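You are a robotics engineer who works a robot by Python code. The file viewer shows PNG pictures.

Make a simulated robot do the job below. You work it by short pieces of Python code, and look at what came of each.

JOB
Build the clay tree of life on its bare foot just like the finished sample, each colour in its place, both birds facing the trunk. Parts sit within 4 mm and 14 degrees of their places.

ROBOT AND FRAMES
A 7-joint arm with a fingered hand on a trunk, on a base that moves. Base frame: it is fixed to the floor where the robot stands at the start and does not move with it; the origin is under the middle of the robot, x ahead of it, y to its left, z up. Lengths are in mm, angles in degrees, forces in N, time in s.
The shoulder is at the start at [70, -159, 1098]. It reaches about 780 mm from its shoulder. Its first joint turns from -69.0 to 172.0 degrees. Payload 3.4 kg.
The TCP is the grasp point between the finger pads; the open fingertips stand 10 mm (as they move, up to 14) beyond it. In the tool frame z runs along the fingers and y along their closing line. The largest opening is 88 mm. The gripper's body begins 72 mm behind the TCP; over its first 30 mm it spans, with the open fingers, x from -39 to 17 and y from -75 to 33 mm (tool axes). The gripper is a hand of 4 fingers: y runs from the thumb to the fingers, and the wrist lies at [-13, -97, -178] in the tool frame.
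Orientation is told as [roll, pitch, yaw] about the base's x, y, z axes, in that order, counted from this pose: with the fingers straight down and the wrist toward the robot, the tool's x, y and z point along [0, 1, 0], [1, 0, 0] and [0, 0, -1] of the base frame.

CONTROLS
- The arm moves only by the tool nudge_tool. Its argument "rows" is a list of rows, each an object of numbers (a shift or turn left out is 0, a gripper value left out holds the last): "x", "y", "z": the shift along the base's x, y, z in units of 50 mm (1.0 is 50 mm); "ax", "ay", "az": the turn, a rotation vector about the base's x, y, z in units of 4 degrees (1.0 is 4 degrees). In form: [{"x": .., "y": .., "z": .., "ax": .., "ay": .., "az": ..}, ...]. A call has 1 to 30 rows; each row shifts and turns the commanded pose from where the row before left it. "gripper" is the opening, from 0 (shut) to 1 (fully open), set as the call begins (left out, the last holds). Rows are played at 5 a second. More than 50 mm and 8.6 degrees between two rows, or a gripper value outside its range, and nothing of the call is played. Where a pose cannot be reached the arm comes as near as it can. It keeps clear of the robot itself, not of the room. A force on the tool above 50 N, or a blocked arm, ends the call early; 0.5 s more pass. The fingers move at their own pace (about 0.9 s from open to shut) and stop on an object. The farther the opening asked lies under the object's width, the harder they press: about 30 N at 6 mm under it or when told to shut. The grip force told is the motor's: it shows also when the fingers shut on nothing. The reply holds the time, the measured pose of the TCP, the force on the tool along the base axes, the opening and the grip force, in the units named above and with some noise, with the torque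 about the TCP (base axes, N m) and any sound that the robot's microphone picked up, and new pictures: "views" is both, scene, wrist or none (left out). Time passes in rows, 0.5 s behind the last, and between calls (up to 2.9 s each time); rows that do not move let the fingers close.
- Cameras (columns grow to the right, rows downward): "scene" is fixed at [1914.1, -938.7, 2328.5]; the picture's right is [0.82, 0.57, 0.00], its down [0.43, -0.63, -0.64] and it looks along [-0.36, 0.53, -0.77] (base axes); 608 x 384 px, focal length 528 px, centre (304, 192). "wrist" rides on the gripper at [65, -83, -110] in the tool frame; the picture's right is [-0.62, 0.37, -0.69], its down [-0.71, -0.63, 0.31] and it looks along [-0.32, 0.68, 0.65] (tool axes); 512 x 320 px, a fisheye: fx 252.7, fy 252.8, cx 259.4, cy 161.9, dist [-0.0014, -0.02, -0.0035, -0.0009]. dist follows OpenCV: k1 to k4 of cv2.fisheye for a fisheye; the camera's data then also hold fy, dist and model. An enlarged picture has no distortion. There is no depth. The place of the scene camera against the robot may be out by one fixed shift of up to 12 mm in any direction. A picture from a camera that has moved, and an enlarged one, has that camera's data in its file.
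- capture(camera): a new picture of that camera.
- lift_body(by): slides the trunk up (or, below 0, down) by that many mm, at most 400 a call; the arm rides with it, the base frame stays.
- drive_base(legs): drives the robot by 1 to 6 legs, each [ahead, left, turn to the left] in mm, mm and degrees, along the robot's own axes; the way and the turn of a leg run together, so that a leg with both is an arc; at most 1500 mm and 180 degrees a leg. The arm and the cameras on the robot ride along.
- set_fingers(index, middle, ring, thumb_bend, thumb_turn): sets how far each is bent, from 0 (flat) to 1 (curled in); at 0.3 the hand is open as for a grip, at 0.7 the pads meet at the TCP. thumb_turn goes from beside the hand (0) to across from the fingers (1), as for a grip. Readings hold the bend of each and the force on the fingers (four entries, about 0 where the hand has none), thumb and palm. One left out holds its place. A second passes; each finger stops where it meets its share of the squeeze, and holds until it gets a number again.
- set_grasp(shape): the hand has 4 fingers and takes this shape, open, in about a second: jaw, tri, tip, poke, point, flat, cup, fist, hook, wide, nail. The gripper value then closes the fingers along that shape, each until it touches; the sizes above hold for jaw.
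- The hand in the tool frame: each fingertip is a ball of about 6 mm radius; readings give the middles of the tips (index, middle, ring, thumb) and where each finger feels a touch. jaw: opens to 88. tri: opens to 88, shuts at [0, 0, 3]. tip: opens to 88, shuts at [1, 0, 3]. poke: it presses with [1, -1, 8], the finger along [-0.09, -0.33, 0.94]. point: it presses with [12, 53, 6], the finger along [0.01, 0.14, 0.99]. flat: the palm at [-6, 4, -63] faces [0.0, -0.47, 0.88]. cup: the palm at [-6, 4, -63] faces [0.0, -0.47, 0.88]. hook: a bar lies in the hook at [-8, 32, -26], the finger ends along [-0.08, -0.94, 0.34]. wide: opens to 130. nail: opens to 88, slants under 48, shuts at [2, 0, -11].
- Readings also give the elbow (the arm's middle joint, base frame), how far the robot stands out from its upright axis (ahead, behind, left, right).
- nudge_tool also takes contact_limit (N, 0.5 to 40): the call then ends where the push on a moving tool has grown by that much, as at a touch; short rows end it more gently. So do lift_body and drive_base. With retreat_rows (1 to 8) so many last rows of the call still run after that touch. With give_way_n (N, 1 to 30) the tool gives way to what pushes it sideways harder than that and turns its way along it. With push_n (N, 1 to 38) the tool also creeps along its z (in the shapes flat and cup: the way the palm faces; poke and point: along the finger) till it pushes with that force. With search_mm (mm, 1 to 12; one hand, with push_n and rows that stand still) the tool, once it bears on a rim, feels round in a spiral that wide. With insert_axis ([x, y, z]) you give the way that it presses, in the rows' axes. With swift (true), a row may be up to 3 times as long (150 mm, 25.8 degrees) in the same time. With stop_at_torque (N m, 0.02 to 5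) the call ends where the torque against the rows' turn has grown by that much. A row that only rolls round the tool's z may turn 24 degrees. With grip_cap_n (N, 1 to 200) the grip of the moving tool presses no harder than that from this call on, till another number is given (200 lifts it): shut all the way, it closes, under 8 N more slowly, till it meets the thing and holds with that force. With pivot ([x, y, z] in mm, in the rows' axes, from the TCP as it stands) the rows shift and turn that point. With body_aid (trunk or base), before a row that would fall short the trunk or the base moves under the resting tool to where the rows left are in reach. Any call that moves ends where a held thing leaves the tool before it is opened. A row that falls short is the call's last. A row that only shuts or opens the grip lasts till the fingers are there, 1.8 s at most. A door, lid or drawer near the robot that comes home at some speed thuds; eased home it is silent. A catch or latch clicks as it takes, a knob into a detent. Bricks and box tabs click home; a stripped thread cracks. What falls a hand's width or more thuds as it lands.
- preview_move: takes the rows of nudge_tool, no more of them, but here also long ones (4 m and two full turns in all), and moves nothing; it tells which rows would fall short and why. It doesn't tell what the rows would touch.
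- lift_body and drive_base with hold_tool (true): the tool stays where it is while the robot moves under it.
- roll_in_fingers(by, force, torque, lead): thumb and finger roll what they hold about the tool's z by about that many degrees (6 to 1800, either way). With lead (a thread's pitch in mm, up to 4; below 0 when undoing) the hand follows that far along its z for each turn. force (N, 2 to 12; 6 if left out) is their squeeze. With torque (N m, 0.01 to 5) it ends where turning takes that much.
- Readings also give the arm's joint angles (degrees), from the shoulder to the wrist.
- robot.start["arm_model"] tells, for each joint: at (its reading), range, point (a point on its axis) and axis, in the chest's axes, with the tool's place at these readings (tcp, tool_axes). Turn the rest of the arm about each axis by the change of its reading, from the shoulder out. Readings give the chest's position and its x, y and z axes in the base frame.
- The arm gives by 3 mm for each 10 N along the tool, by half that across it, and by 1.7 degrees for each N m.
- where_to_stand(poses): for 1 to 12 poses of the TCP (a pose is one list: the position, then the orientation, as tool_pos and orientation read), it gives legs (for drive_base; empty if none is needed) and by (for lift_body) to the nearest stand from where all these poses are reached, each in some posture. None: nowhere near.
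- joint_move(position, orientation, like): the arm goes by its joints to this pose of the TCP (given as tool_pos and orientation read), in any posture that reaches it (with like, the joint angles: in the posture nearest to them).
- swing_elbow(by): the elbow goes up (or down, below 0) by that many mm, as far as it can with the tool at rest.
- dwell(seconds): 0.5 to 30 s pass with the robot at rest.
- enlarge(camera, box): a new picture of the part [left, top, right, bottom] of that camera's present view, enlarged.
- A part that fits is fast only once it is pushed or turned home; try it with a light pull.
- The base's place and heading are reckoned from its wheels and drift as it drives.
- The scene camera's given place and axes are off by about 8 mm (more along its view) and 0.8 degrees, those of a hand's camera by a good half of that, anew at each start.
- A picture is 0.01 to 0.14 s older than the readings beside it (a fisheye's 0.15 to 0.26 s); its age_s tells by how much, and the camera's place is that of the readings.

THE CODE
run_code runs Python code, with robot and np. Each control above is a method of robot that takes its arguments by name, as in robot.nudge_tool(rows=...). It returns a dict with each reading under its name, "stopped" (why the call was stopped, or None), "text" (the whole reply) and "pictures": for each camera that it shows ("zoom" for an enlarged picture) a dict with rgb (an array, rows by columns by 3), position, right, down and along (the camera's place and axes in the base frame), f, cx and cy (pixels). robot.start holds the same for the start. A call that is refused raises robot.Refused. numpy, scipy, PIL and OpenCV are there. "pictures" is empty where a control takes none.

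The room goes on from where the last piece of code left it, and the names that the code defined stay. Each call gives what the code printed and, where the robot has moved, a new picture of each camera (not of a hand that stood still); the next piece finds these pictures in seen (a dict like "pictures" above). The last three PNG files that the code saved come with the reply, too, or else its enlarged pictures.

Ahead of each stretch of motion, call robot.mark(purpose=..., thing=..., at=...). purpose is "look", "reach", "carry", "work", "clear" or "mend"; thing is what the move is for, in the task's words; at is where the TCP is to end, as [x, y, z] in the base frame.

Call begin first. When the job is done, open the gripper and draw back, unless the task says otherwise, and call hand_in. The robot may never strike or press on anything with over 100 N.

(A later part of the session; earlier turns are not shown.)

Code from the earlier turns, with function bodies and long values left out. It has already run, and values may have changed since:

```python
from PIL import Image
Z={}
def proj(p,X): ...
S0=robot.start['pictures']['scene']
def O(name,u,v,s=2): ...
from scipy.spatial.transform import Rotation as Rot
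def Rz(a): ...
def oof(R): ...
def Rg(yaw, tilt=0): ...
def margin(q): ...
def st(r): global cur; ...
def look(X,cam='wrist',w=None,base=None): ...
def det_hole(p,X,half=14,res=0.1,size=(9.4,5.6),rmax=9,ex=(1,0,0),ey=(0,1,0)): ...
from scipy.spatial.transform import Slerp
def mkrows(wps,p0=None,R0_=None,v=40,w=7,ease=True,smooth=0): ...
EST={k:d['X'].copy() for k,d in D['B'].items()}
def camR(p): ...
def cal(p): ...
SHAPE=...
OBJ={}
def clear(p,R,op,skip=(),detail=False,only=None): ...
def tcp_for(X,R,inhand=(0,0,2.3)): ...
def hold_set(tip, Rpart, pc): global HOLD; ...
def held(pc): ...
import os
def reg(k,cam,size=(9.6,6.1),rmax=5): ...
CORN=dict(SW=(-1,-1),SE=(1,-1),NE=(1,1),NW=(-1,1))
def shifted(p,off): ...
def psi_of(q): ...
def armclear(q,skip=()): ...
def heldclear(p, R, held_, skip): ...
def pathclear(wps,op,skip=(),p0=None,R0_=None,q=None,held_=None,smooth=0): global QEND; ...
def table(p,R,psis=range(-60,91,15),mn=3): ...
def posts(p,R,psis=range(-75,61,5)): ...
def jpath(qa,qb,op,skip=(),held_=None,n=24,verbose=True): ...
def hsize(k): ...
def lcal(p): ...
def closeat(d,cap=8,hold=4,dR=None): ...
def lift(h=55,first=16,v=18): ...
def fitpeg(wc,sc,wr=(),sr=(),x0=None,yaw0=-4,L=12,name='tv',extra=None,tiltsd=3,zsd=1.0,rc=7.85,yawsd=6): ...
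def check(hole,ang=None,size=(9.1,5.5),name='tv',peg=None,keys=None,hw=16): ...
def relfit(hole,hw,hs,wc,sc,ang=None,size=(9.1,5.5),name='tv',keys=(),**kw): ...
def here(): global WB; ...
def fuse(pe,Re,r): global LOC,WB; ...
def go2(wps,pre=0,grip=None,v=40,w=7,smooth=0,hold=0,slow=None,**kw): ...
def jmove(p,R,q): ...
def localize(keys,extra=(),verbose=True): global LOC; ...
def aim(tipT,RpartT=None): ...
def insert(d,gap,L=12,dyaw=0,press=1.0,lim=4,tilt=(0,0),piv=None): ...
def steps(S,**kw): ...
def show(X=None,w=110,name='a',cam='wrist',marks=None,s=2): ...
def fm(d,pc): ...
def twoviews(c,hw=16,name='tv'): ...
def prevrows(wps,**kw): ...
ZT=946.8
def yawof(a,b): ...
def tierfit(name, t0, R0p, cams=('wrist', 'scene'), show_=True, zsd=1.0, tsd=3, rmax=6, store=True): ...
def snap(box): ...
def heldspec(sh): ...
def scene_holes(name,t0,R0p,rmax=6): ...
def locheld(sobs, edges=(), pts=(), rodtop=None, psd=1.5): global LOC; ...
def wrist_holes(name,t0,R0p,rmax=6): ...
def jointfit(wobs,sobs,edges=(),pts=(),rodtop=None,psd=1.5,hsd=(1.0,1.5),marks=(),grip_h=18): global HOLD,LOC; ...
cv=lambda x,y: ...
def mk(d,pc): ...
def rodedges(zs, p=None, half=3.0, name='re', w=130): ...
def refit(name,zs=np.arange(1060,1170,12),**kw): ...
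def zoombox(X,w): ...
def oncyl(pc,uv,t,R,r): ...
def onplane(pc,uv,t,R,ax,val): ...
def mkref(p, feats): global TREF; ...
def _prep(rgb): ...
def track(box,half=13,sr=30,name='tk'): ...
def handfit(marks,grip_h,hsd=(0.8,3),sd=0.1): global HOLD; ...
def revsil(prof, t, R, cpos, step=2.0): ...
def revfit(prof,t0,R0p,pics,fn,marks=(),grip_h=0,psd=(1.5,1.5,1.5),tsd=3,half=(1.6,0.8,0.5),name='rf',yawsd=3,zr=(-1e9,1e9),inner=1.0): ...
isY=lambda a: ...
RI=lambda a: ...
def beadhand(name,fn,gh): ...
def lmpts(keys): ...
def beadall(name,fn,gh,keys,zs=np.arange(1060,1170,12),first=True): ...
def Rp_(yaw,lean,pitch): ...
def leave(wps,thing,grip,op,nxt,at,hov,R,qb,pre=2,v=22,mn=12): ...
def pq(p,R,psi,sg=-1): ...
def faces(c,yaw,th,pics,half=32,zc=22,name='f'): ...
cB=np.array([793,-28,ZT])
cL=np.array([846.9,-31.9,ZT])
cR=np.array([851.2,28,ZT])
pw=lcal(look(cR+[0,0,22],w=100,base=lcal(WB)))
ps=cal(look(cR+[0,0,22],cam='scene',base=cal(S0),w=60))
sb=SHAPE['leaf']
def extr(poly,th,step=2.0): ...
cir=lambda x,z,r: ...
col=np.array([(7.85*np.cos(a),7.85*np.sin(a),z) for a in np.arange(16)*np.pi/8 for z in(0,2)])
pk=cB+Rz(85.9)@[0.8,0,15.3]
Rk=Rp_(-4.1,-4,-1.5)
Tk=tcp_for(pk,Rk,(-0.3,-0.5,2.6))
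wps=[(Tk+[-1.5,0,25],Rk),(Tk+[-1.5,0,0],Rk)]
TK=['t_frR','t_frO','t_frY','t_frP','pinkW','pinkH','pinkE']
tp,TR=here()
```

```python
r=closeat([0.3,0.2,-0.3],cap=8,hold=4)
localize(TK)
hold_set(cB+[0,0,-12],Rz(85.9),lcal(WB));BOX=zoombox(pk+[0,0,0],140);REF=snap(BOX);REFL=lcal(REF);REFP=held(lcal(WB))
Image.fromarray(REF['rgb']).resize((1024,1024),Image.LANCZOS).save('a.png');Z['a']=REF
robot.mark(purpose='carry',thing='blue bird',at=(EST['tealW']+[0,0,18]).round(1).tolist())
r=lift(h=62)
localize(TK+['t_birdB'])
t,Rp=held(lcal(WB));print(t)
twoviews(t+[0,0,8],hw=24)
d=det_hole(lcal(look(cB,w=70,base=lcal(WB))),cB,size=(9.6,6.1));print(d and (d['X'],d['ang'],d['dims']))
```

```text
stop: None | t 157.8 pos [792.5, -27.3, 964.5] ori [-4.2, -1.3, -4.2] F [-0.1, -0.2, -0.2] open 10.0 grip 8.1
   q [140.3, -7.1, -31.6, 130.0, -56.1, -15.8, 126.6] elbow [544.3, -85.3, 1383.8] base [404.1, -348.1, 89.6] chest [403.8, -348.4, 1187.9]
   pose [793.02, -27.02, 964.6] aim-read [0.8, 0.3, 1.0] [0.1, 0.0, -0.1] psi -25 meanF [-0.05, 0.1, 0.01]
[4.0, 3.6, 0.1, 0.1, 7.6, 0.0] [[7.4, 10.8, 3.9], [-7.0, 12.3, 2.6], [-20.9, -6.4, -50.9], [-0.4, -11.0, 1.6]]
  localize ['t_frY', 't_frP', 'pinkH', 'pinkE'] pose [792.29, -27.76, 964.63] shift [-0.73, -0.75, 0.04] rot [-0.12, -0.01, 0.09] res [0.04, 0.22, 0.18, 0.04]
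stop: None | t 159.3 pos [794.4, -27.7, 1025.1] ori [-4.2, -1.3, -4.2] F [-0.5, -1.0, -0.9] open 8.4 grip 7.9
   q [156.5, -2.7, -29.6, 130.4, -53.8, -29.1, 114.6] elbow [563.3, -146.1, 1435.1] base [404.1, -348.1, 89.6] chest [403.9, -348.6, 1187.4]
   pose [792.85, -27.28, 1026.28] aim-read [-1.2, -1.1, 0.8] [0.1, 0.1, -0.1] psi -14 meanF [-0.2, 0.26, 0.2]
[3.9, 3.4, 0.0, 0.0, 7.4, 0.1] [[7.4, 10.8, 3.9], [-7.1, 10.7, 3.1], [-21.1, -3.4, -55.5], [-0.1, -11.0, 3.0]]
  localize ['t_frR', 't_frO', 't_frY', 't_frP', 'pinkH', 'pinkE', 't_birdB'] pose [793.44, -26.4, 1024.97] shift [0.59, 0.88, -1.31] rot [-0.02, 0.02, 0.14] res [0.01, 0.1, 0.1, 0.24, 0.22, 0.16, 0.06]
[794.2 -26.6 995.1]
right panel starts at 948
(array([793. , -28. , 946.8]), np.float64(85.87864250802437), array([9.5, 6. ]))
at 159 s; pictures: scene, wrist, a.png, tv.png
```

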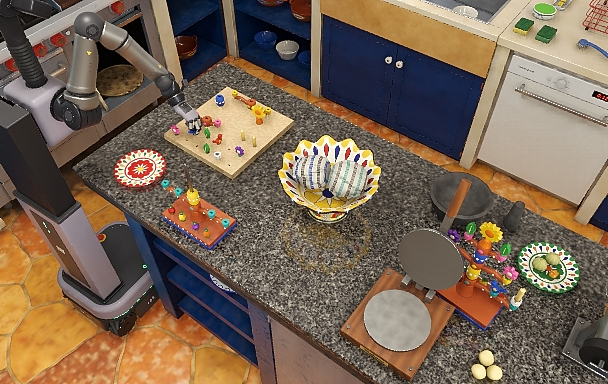

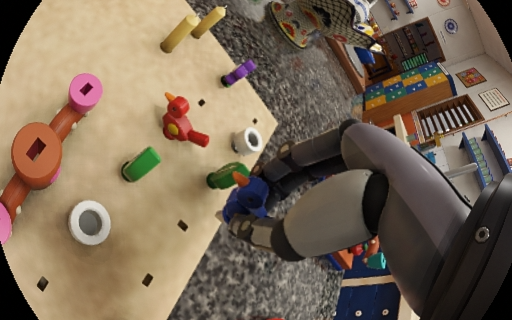

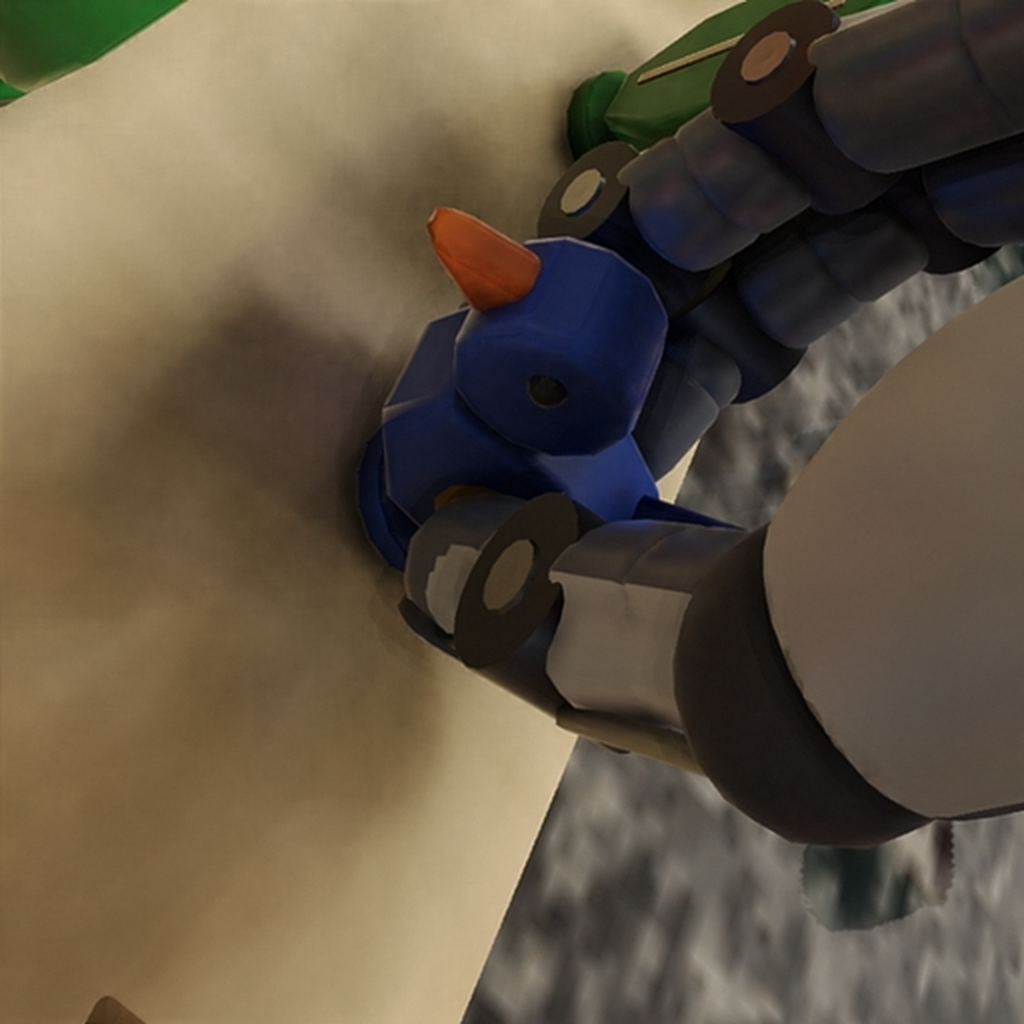

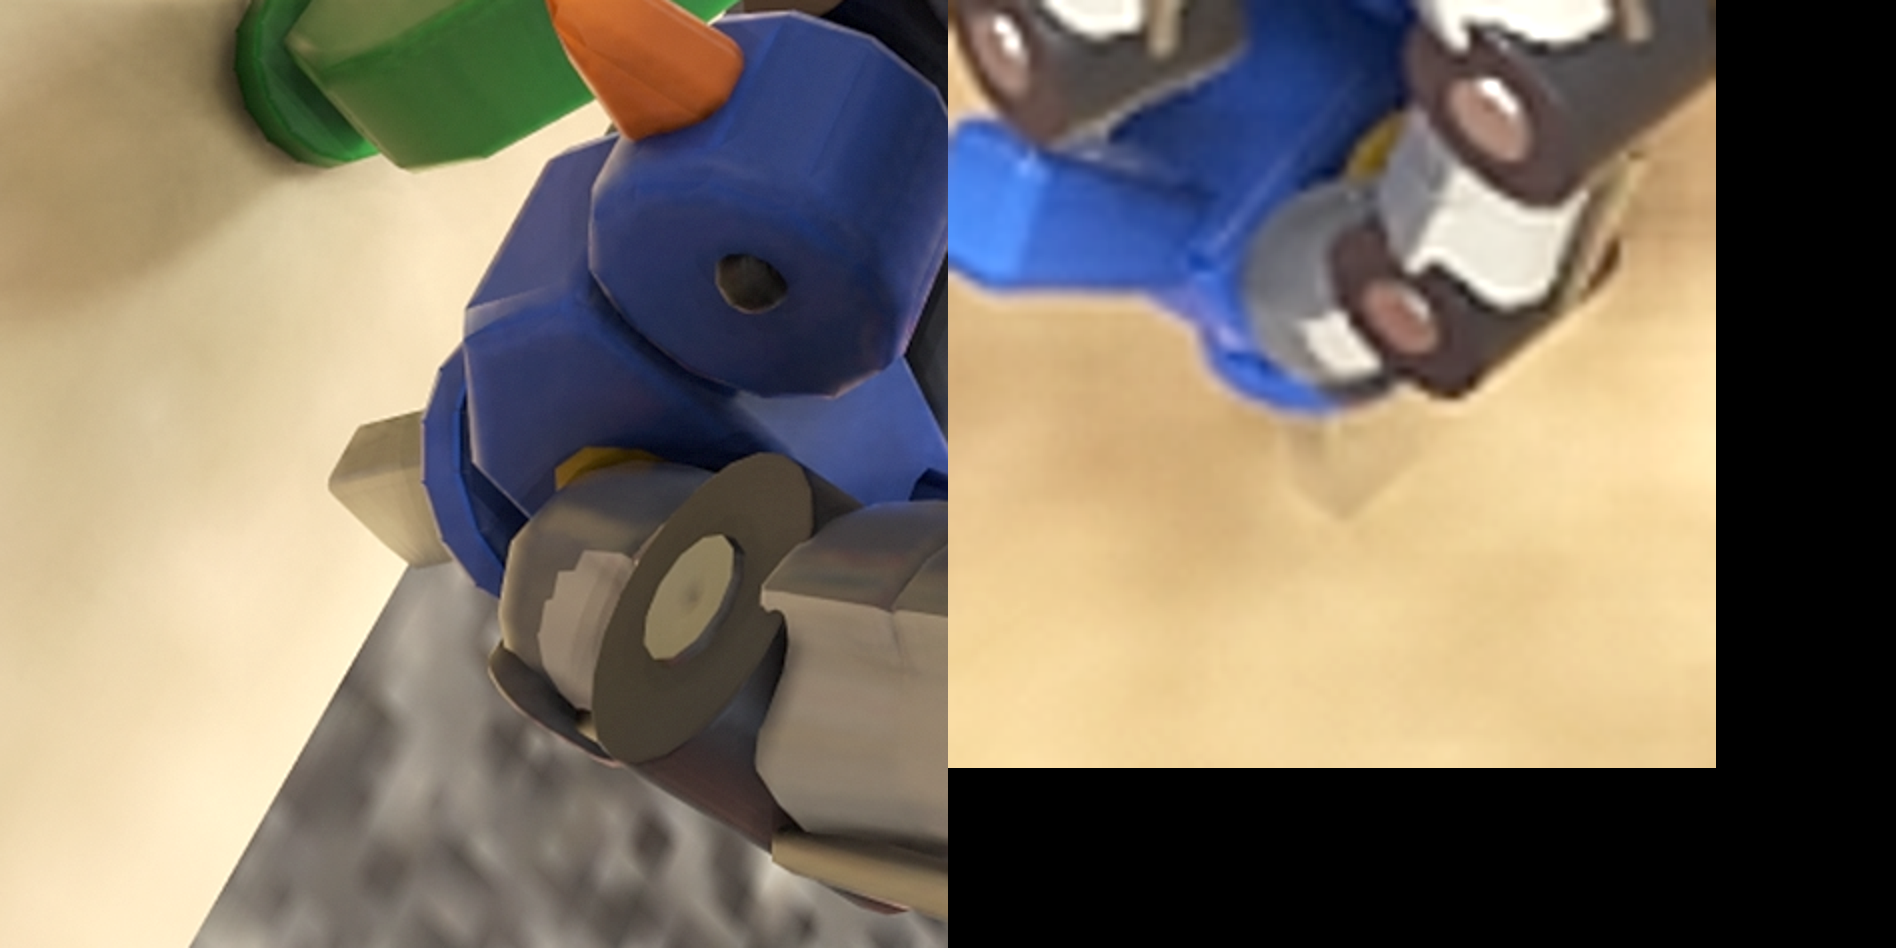

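```python
print(CORN)
t0,R0p=REFP
eye=onplane(REFL,O('a',546,391)[1:],t0,R0p,1,6.2);beak=onplane(REFL,O('a',435,214)[1:],t0,R0p,1,0);cor=onplane(REFL,O('a',383,414)[1:],t0,R0p,1,6.0);print(eye,beak,cor)
mkref(REF,[('eye',O('a',546,391)[1:],eye),('beak',O('a',437,216)[1:],onplane(REFL,O('a',437,216)[1:],t0,R0p,1,0)),('cor',O('a',383,414)[1:],cor)])
def trk(box):
    mm=track(box);os.remove('tk.png');p=lcal(Z['tk']);Rc=camR(lcal(WB));return [(p,proj(p,p['position']+Rc@a*100),loc) for k,loc,a in mm]
ex=trk(BOX)
t,Rp=held(lcal(WB))
t,Rp=fitpeg(dict(SE=(358,427),NE=(329,486),NW=(412,566)),dict(SW=(1339,521),NW=(1290,488)),wr=[(440,370),(422,412),(424,485),(445,548),(480,592)],x0=t,yaw0=85.9,extra=ex,yawsd=4)
hole=EST['tealW'];tp,TR=here();Th,Rh=aim(hole+[0,0,8],Rz(-4));print(Th,oof(Rh))
sl=Slerp([0,1],Rot.from_matrix([TR,Rh]));RI=lambda a:sl(a).as_matrix()
OBJ['birdB']=('bird',cB,86)
def hs(sh,off=12):
    tp,TR=here();t,Rp=held(lcal(WB));return (sh,TR.T@(t+Rp[:,2]*off-tp),TR.T@Rp)
wps=[(tp+[25,-20,25],RI(0.08)),(np.array([905,-160,1100]),RI(0.6)),(Th+[-3,10,25],RI(0.97)),(Th+[0,0,12],Rh)]
pathclear(wps,10,['birdB'],held_=hs('bird'));prevrows(wps,v=36,w=7.5,smooth=1)
```

```text
{'SW': (-1, -1), 'SE': (1, -1), 'NE': (1, 1), 'NW': (-1, 1)}
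[13.2  6.2 43. ] [27.8  0.  39.6] [14.8  6.  25.2]
  track [('eye', -2.8, 0.5, 0.94), ('beak', 'lost', 0.62), ('cor', 'lost', 0.58)]
peg [793.72, -26.02, 996.28, -0.72, 0.13, 89.08] sd [0.11, 0.11, 0.13, 0.37, 0.46, 1.09] rms 0.94 vs guess [-0.5, 0.6, 1.15]
[ 941.5 -276.3 1067.3] [ -3.4  -1.4 -97.3]
hand [(39.9, 'teal', [941.0, -276.0, 1079.0]), (44.9, 'leaf2', [802.0, -33.0, 1034.0])] 
arm (81, 'foot', [941.0, -276.0, 1079.0]) margin (9, np.float64(0.0)) maxerr 0.0 end q [153.  23. -78. 101. -15. -66. 113.] psi -22
held [(32.5, 'teal', [941.0, -276.0, 1079.0]), (42.7, 'beadY', [939.0, -268.0, 1090.0])]
14 rows: every row is in reach
at 159 s; pictures: scene, wrist, 989_zoom.png
```

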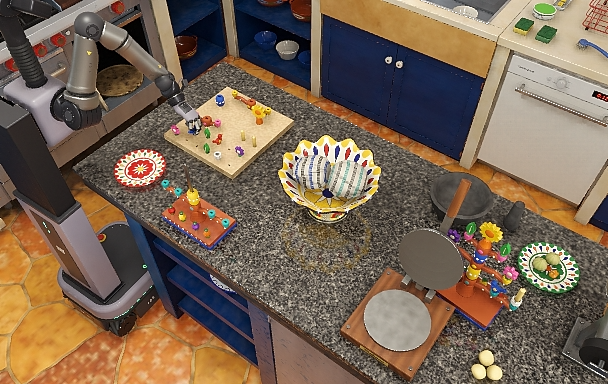

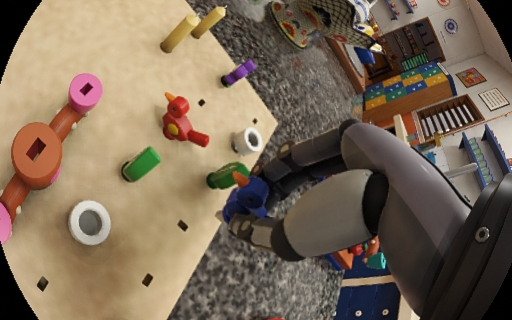

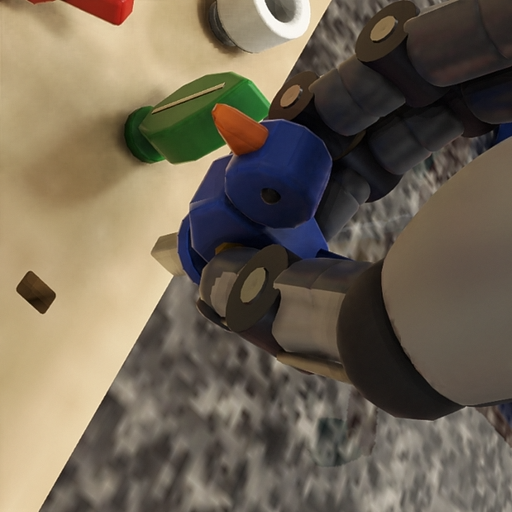

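```python
hold_set(t,Rz(-1.8)@Rp,lcal(WB));Th,Rh=aim(hole+[0,0,8],Rz(-4))
sl=Slerp([0,1],Rot.from_matrix([TR,Rh]))
wps=[(tp+[25,-20,25],RI(0.08)),(np.array([905,-160,1100]),RI(0.6)),(Th+[-3,10,25],RI(0.97)),(Th+[0,0,12],Rh)]
r=go2(wps,v=36,w=7.5,smooth=1,slow=([(Th,Rh)],6),hold=3)
CK=['tealWW','tealW','tealE','tealEE']
check(hole,ang=-4,keys=CK)
```

```text
stop: None | t 163.2 pos [941.6, -278.7, 1069.2] ori [-3.4, -1.5, -95.5] F [-0.2, 0.0, -0.3] open 8.4 grip 7.6
   q [150.5, 22.8, -78.2, 102.6, -13.5, -63.0, 110.5] elbow [698.1, -154.8, 1401.4] base [404.1, -348.1, 89.5] chest [404.0, -349.1, 1187.2]
   pose [941.41, -276.93, 1068.0] aim-read [0.1, 1.3, -1.6] [0.1, 0.0, -0.1] psi -25 meanF [0.17, -0.07, -0.24]
  localize ['tealWW', 'tealE'] pose [942.76, -275.62, 1069.72] shift [1.35, 1.31, 1.72] rot [0.03, -0.07, 0.02] res [0.08, 0.14]
tip [943.58, -276.01, 1041.04] hole-tip [-1.38, -0.69, -10.44] part rpy [-0.  -0.2 -3.9]
at 163 s; pictures: scene, wrist, tv.png
```

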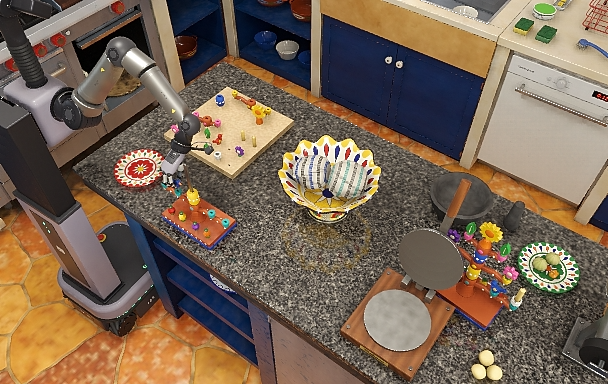

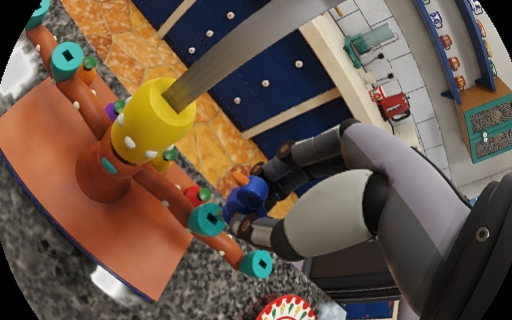

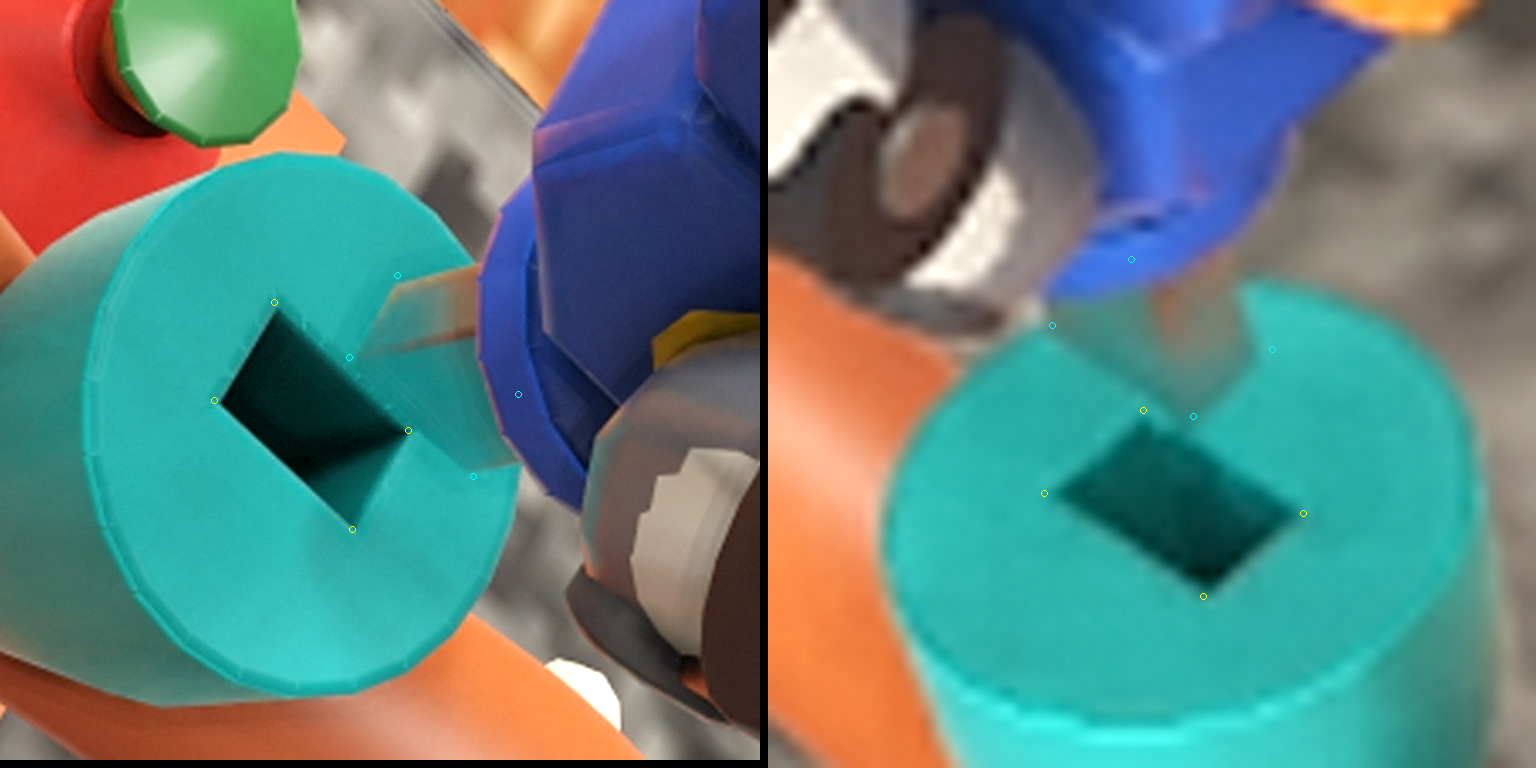

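```python
r=insert((-1.3,-0.65),10.3,L=12,press=0.8,lim=4)
show(hole+[0,0,15],w=50,name='b',cam='scene');show(hole+[0,0,10],w=110,name='a')
```

```text
stop: None | t 166.4 pos [941.1, -279.4, 1046.7] ori [-3.4, -1.5, -95.5] F [0.2, -0.7, 2.3] open 8.4 grip 8.2
   q [148.7, 24.8, -76.8, 103.7, -12.8, -59.7, 111.9] elbow [706.6, -153.6, 1392.6] base [404.1, -348.1, 89.5] chest [403.9, -349.1, 1187.2]
   pose [941.11, -276.98, 1046.42] aim-read [0.8, 1.6, 0.5] [0.1, -0.2, 0.1] psi -25 meanF [0.15, -0.31, 0.79]
   moved [-1.7, -1.4, -23.3] of [-1.3, -0.6, -23.1]
at 166 s; pictures: scene, wrist, b.png, a.png
```

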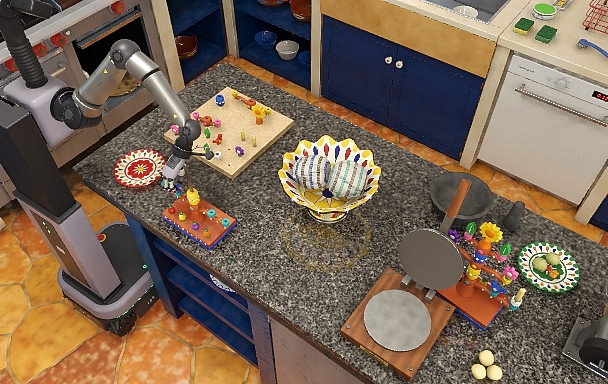

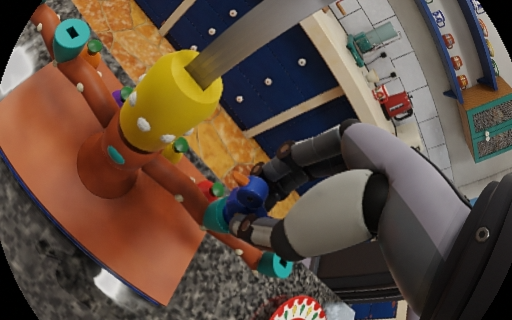

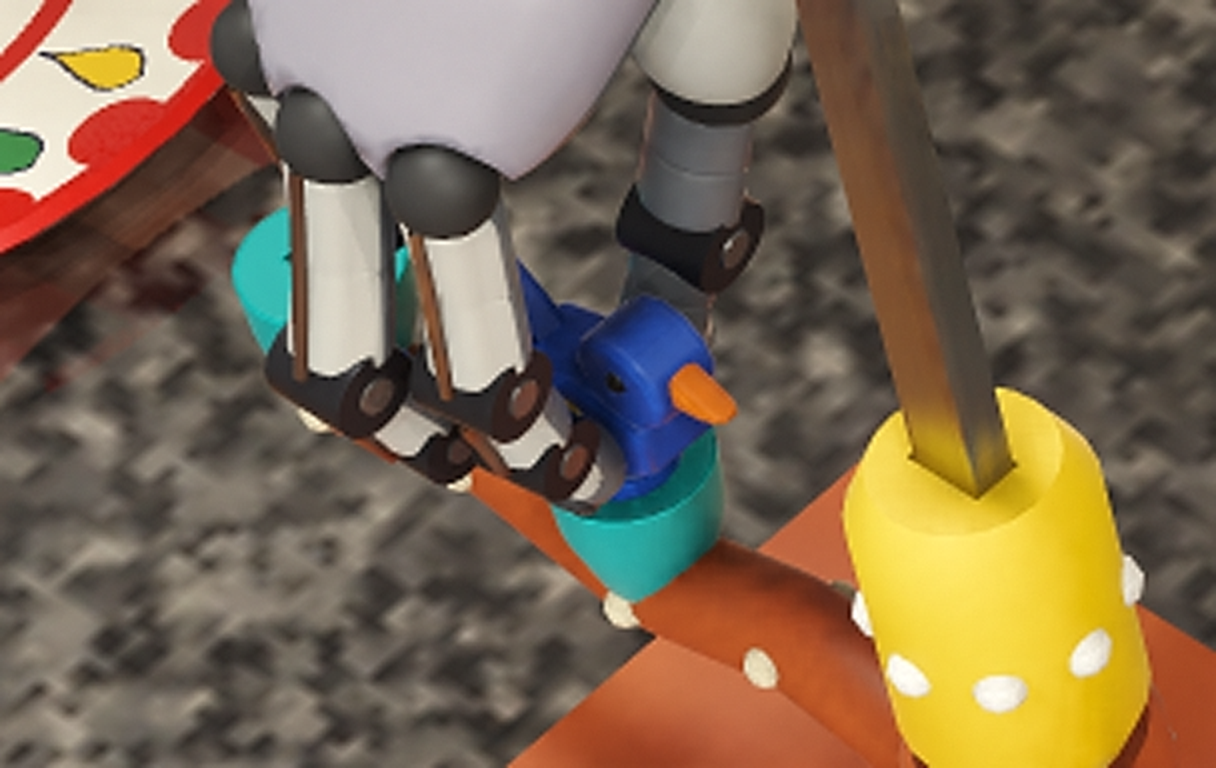

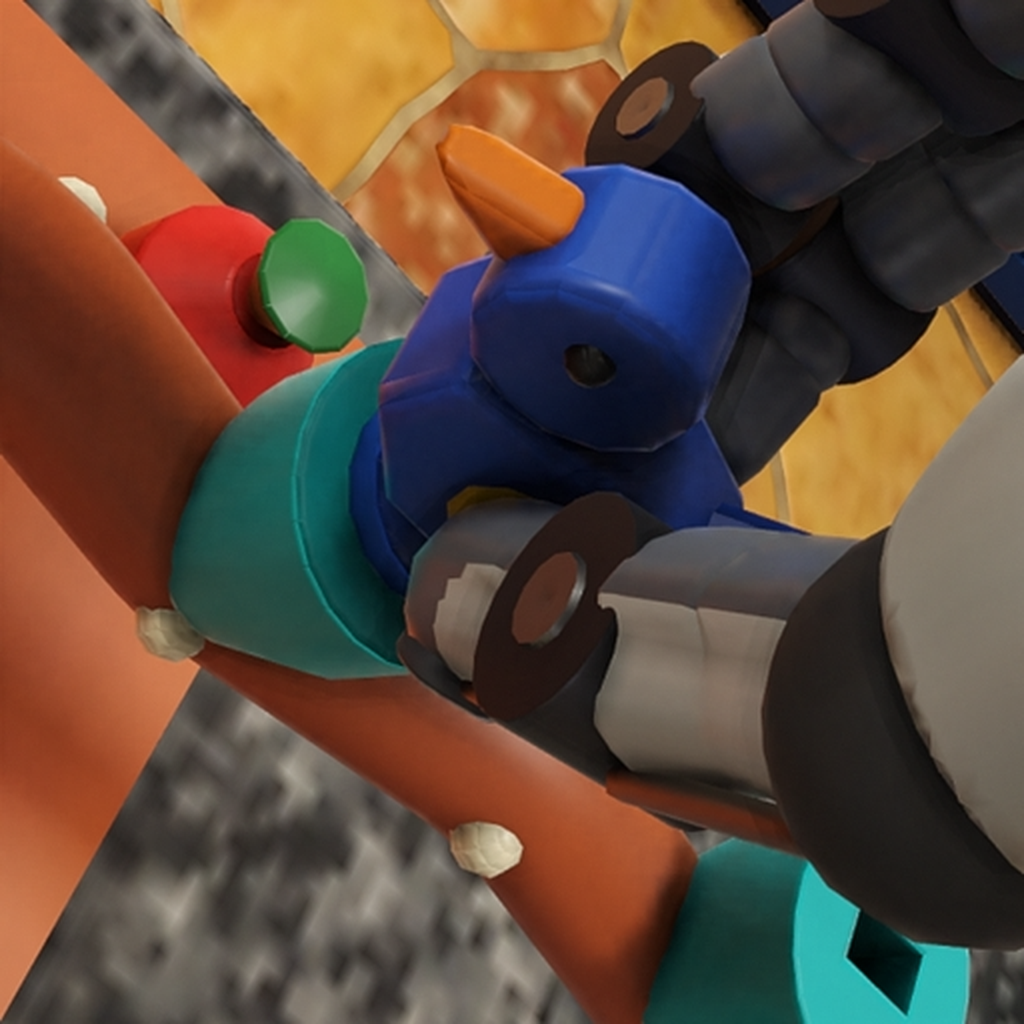

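```python
OBJ['birdB']=('bird',EST['tealW'].copy(),-4)
pk=cR+Rz(85.9)@[0.8,0,15.3];plR=EST['tealE']+[0,0,15.3]
for y in(176,-4):
  for l in(-15,-5,5,15):
    R=Rg(y,l);T=tcp_for(pk,R);R2=Rg(y+90,l);T2=tcp_for(plR,R2)
    print(y,l,clear(T,R,26,['birdR','tray']),clear(T2,R2,26,['birdR']))
    print('    pick',[(psi,q.round().astype(int).tolist(),round(margin(q))) for q,psi in posts(T,R,[-45,-30,-15]) if q[5]<0 and q[0]>60])
    print('    place',[(psi,q.round().astype(int).tolist(),round(margin(q)),round(armclear(q,['birdR'])[0])) for q,psi in posts(T2,R2,[-60,-45,-35]) if q[5]<0 and q[0]>60])
```

```text
176 -15 (np.float64(4.5), 'leaf1') (np.float64(9.5), 'teal')
    pick []
    place []
176 -5 (np.float64(4.4), 'leaf1') (np.float64(10.6), 'teal')
    pick [(-30, [121, 28, -50, 74, 54, -88, -167], 5), (-15, [129, 34, -42, 74, 41, -82, -161], 11)]
    place [(-60, [118, 56, -87, 46, 23, -84, 86], 31, 51), (-45, [129, 56, -82, 46, 9, -83, 92], 31, 49), (-35, [136, 57, -79, 46, -1, -83, 96], 31, 48)]
176 5 (np.float64(4.6), 'leaf1') (np.float64(10.6), 'teal')
    pick [(-45, [110, 24, -56, 66, 60, -100, -160], 12), (-30, [117, 29, -47, 66, 48, -93, -155], 17), (-15, [123, 35, -37, 66, 35, -88, -149], 23)]
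    place [(-60, [118, 47, -87, 63, 24, -69, 90], 46, 53), (-45, [130, 47, -83, 63, 8, -67, 98], 40, 52), (-35, [137, 48, -80, 63, -2, -67, 103], 33, 51)]
176 15 (np.float64(4.9), 'leaf1') (np.float64(6.8), 'foot')
    pick [(-45, [105, 26, -53, 55, 55, -105, -149], 10), (-30, [111, 31, -43, 55, 43, -100, -144], 15), (-15, [116, 36, -32, 55, 30, -96, -139], 19)]
    place [(-60, [118, 40, -86, 75, 25, -56, 94], 52, 47), (-45, [130, 41, -82, 75, 7, -54, 105], 40, 47), (-35, [138, 42, -80, 75, -5, -54, 112], 32, 47)]
-4 -15 (np.float64(7.3), 'leaf1') (np.float64(9.7), 'teal')
    pick [(-45, [119, -10, -48, 102, 10, -31, 58], 13), (-30, [127, -1, -38, 102, -18, -32, 80], 22), (-15, [134, 9, -29, 102, -42, -38, 97], 32)]
    place [(-60, [135, 60, -108, 71, 99, -92, -137], 23, 16), (-45, [151, 58, -110, 71, 87, -83, -137], 19, 25), (-35, [161, 56, -110, 71, 79, -78, -137], 9, 31)]
-4 -5 (np.float64(7.6), 'leaf1') (np.float64(10.7), 'teal')
    pick [(-45, [122, -11, -48, 110, 24, -20, 49], 12), (-30, [131, -2, -39, 110, -19, -20, 85], 21), (-15, [138, 8, -31, 110, -51, -27, 111], 31)]
    place [(-60, [140, 67, -113, 56, 95, -97, -124], 18, 13), (-45, [156, 64, -114, 56, 82, -90, -124], 14, 23), (-35, [166, 62, -114, 56, 73, -85, -123], 4, 29)]
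-4 5 (np.float64(7.5), 'leaf1') (np.float64(10.7), 'teal')
    pick [(-45, [123, -11, -49, 117, 63, -11, 16], 12), (-30, [133, -2, -40, 117, -29, -7, 100], 21), (-15, [140, 8, -33, 117, -75, -17, 138], 30)]
    place [(-60, [156, 76, -127, 35, 93, -103, -108], 12, 15)]
-4 15 (np.float64(7.5), 'leaf1') (np.float64(9.6), 'teal')
    pick [(-45, [124, -11, -49, 123, 127, -14, -43], 12), (-15, [142, 9, -35, 123, -126, -15, -167], 5)]
    place []
at 166 s; pictures: none, as the robot has not moved
```

```python
tp,TR=here()
Rk=Rg(-4.1,-13);Tk=tcp_for(pk,Rk,(-0.3,-0.5,2.6));hov=Tk+[0,0,50]
sl=Slerp([0,1],Rot.from_matrix([TR,Rk]))
wps=[(tp+[0,0,30],TR),(tp+[-3,8,58],TR),(np.array([915,-130,1100]),RI(0.55)),(hov+[5,-20,20],RI(0.97)),(hov,Rk)]
pathclear(wps,27,[]);prevrows(wps+[(Tk,Rk)],v=36,w=7.5,smooth=1)
pathclear(wps[:2],27,[]);qa=QEND.copy()
for psi in(-25,-15):
    q=pq(hov,Rk,psi);print(q.round(),margin(q));jpath(qa,q,27)
```

```text
hand [(7.0, 'birdB', [941.0, -277.0, 1060.0]), (9.2, 'birdB', [941.0, -277.0, 1074.0])] 
arm (76, 'foot', [941.0, -277.0, 1060.0]) margin (20, np.float64(0.0)) maxerr 0.0 end q [136.  -2. -39. 104. -21. -36.  78.] psi -27
17 rows: every row is in reach
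hand [(6.4, 'birdB', [941.0, -277.0, 1058.0]), (8.3, 'birdB', [941.0, -277.0, 1070.0])] 
arm (76, 'foot', [941.0, -277.0, 1058.0]) margin (20, np.float64(0.0)) maxerr 0.0 end q [150.  19. -80. 100. -11. -68. 106.] psi -28
[137.  -1. -38. 104. -23. -36.  80.] 22.391117339679226
joint path: hand (24.6, 'birdR', [852.0, 30.0, 1015.0]) arm (101, 'foot') held None dev 43 zmin 1015 zmax 1104 max tilt 13 dq [-12. -20.  43.   4. -13.  32. -26.]
[142.   6. -32. 104. -38. -40.  91.] 28.259737209008392
joint path: hand (23.7, 'birdB', [942.0, -246.0, 1099.0]) arm (101, 'foot') held None dev 39 zmin 1015 zmax 1104 max tilt 13 dq [ -8. -13.  48.   4. -28.  28. -16.]
at 166 s; pictures: scene, wrist
```

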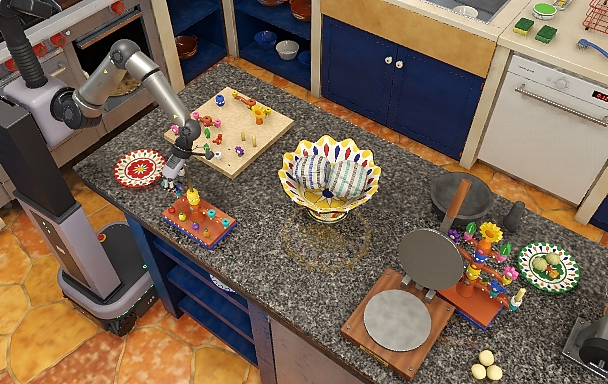

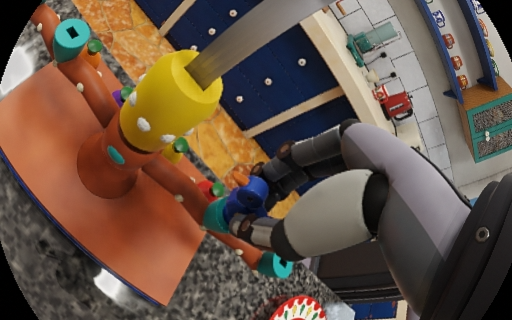

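```python
def leave2(w1,w2,thing,grip,nxt,at,pre=2,v=36,w=7.5,hold=2):
    # one flowing move: open, rise slowly along w1, then on along w2
    here();rows1,p1,R1=mkrows(w1,v=16,ease=False);rows2,pe,Re=mkrows(w2,p0=p1,R0_=R1,v=v,w=w,smooth=1)
    robot.mark(purpose='clear',thing=thing,at=np.round(p1,1).tolist())
    r=st(robot.nudge_tool(rows=[dict(x=0.0)]*pre+rows1,gripper=grip))
    if r['stopped']:fuse(p1,R1,r);return r
    robot.mark(purpose='reach',thing=nxt,at=np.round(at,1).tolist())
    r=st(robot.nudge_tool(rows=rows2+[dict(x=0.0)]*hold));fuse(pe,Re,r);return r
r=leave2([(tp+[0,0,45],TR)],wps[1:],'blue bird',28/88,'red bird',Tk)
TK+=['t_birdB'];localize(TK)
show(pk,w=120,name='a');show(EST['tealW']+[20,0,15],w=70,name='b',cam='scene')
faces(cR,85.9,13,[lcal(Z['a'])],name='g')
```

```text
stop: None | t 168.8 pos [939.5, -277.3, 1089.9] ori [-3.3, -1.5, -95.4] F [-0.1, 0.5, -0.6] open 26.6 grip 0.0
   q [152.1, 20.5, -79.7, 101.8, -14.0, -66.0, 109.0] elbow [686.2, -160.1, 1408.8] base [404.1, -348.1, 89.5] chest [404.8, -350.0, 1188.7]
stop: None | t 173.2 pos [850.9, 26.2, 1015.0] ori [-12.8, 0.2, -4.2] F [-0.3, 0.4, -0.4] open 26.6 grip 0.1
   q [140.4, 2.4, -34.5, 105.5, -31.9, -37.7, 86.4] elbow [592.6, -84.4, 1384.6] base [404.1, -348.1, 89.6] chest [404.9, -349.2, 1187.6]
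   pose [851.08, 28.12, 1014.59] aim-read [1.6, 3.4, -0.1] [-0.2, -0.1, 0.1] psi -20 meanF [0.02, 0.19, -0.25]
  localize ['t_frR', 'pinkH', 'pinkE', 't_birdB'] pose [850.24, 27.61, 1014.74] shift [-0.83, -0.51, 0.15] rot [0.06, -0.0, 0.02] res [0.18, 0.28, 0.16, 0.25]
at 173 s; pictures: scene, wrist, a.png, b.png, g.png
```

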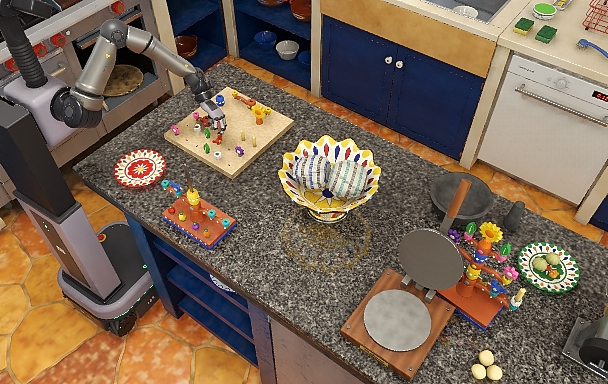

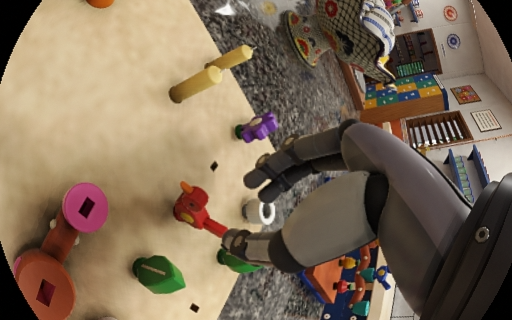

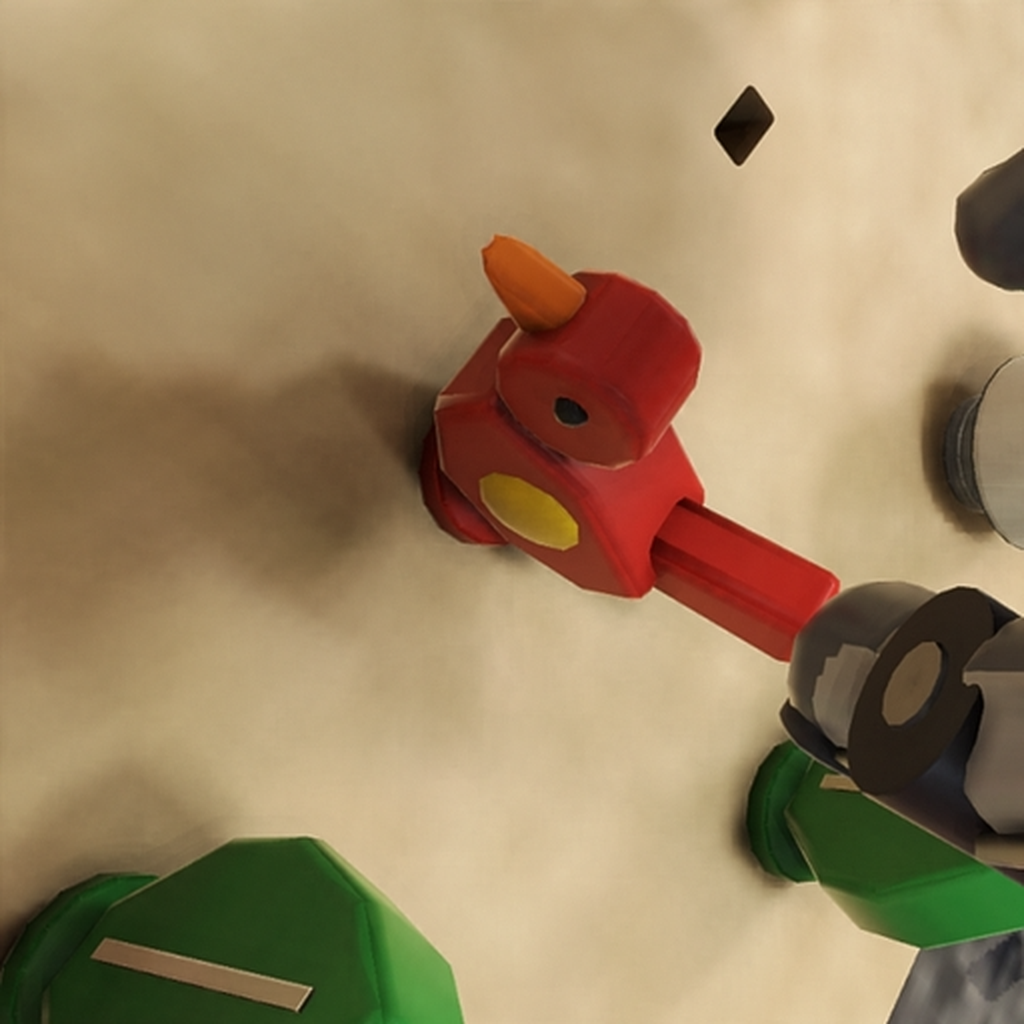

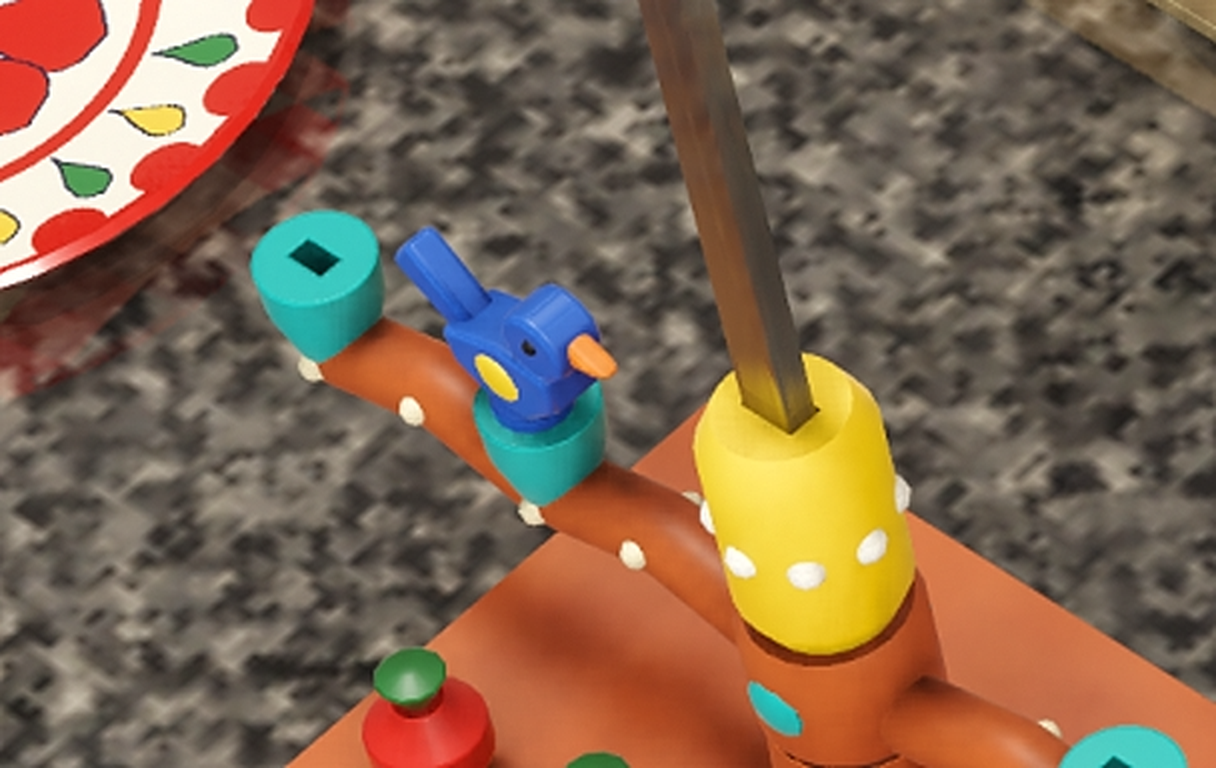

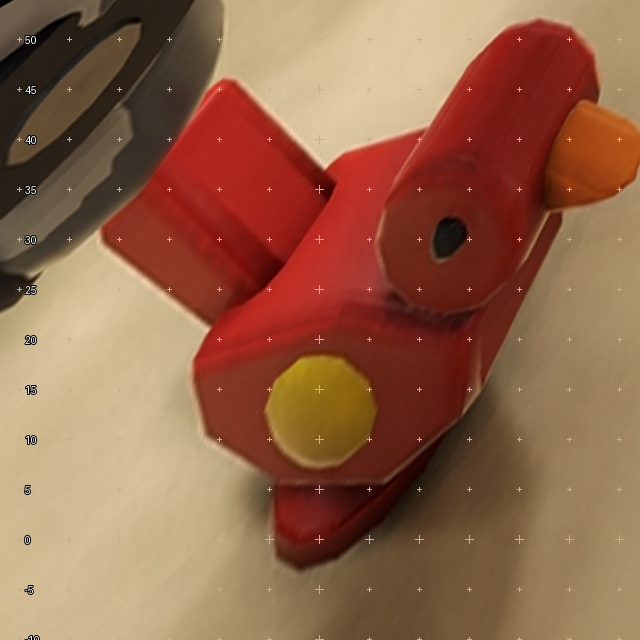

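```python
pk=cR+Rz(85.9)@[0.8,0,14.6];Tk=tcp_for(pk,Rk,(-0.3,-0.5,2.6))
wps=[(Tk+[0.5,0,25],Rk),(Tk+[0.5,0,0],Rk)]
pathclear(wps,26.6,['tray']);print(clear(wps[-1][0],Rk,27,[],detail=True))
r=go2(wps,v=14,hold=2)
localize(TK);tp,TR=here();print('in hand',TR.T@(pk-tp),Tk-tp)
show(pk,w=140,name='a');show(pk+[0,0,10],w=50,name='b',cam='scene')
```

```text
hand [(6.2, 'birdR', [852.0, 30.0, 977.0]), (7.3, 'birdR', [852.0, 30.0, 964.0])] 
arm (108, 'leaf1', [852.0, 30.0, 964.0]) margin (26, np.float64(0.0)) maxerr 0.0 end q [131.   4. -34. 103. -32. -32.  91.] psi -23
{'birdR': np.float64(7.5), 'leaf1': np.float64(7.9), 'tray': np.float64(8.6), 'leaf2': np.float64(33.4)}
stop: None | t 174.9 pos [851.7, 29.5, 962.9] ori [-13.3, -0.2, -4.2] F [0.8, -0.3, -1.4] open 26.6 grip 0.1
   q [131.2, 3.0, -34.0, 103.6, -30.9, -32.3, 90.5] elbow [593.9, -54.7, 1351.7] base [404.1, -348.1, 89.5] chest [404.9, -349.1, 1187.6]
   pose [852.29, 29.78, 963.32] aim-read [0.1, -0.3, 1.2] [0.3, 0.2, 0.1] psi -23 meanF [0.27, 0.04, -0.05]
  localize ['pinkE'] pose [852.72, 30.34, 963.2] shift [0.43, 0.56, -0.11] rot [-0.03, 0.01, 0.01] res [0.04]
in hand [-1.2 -1.4  2.1] [-0.9 -0.7  0.7]
at 175 s; pictures: scene, wrist, a.png, b.png
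```

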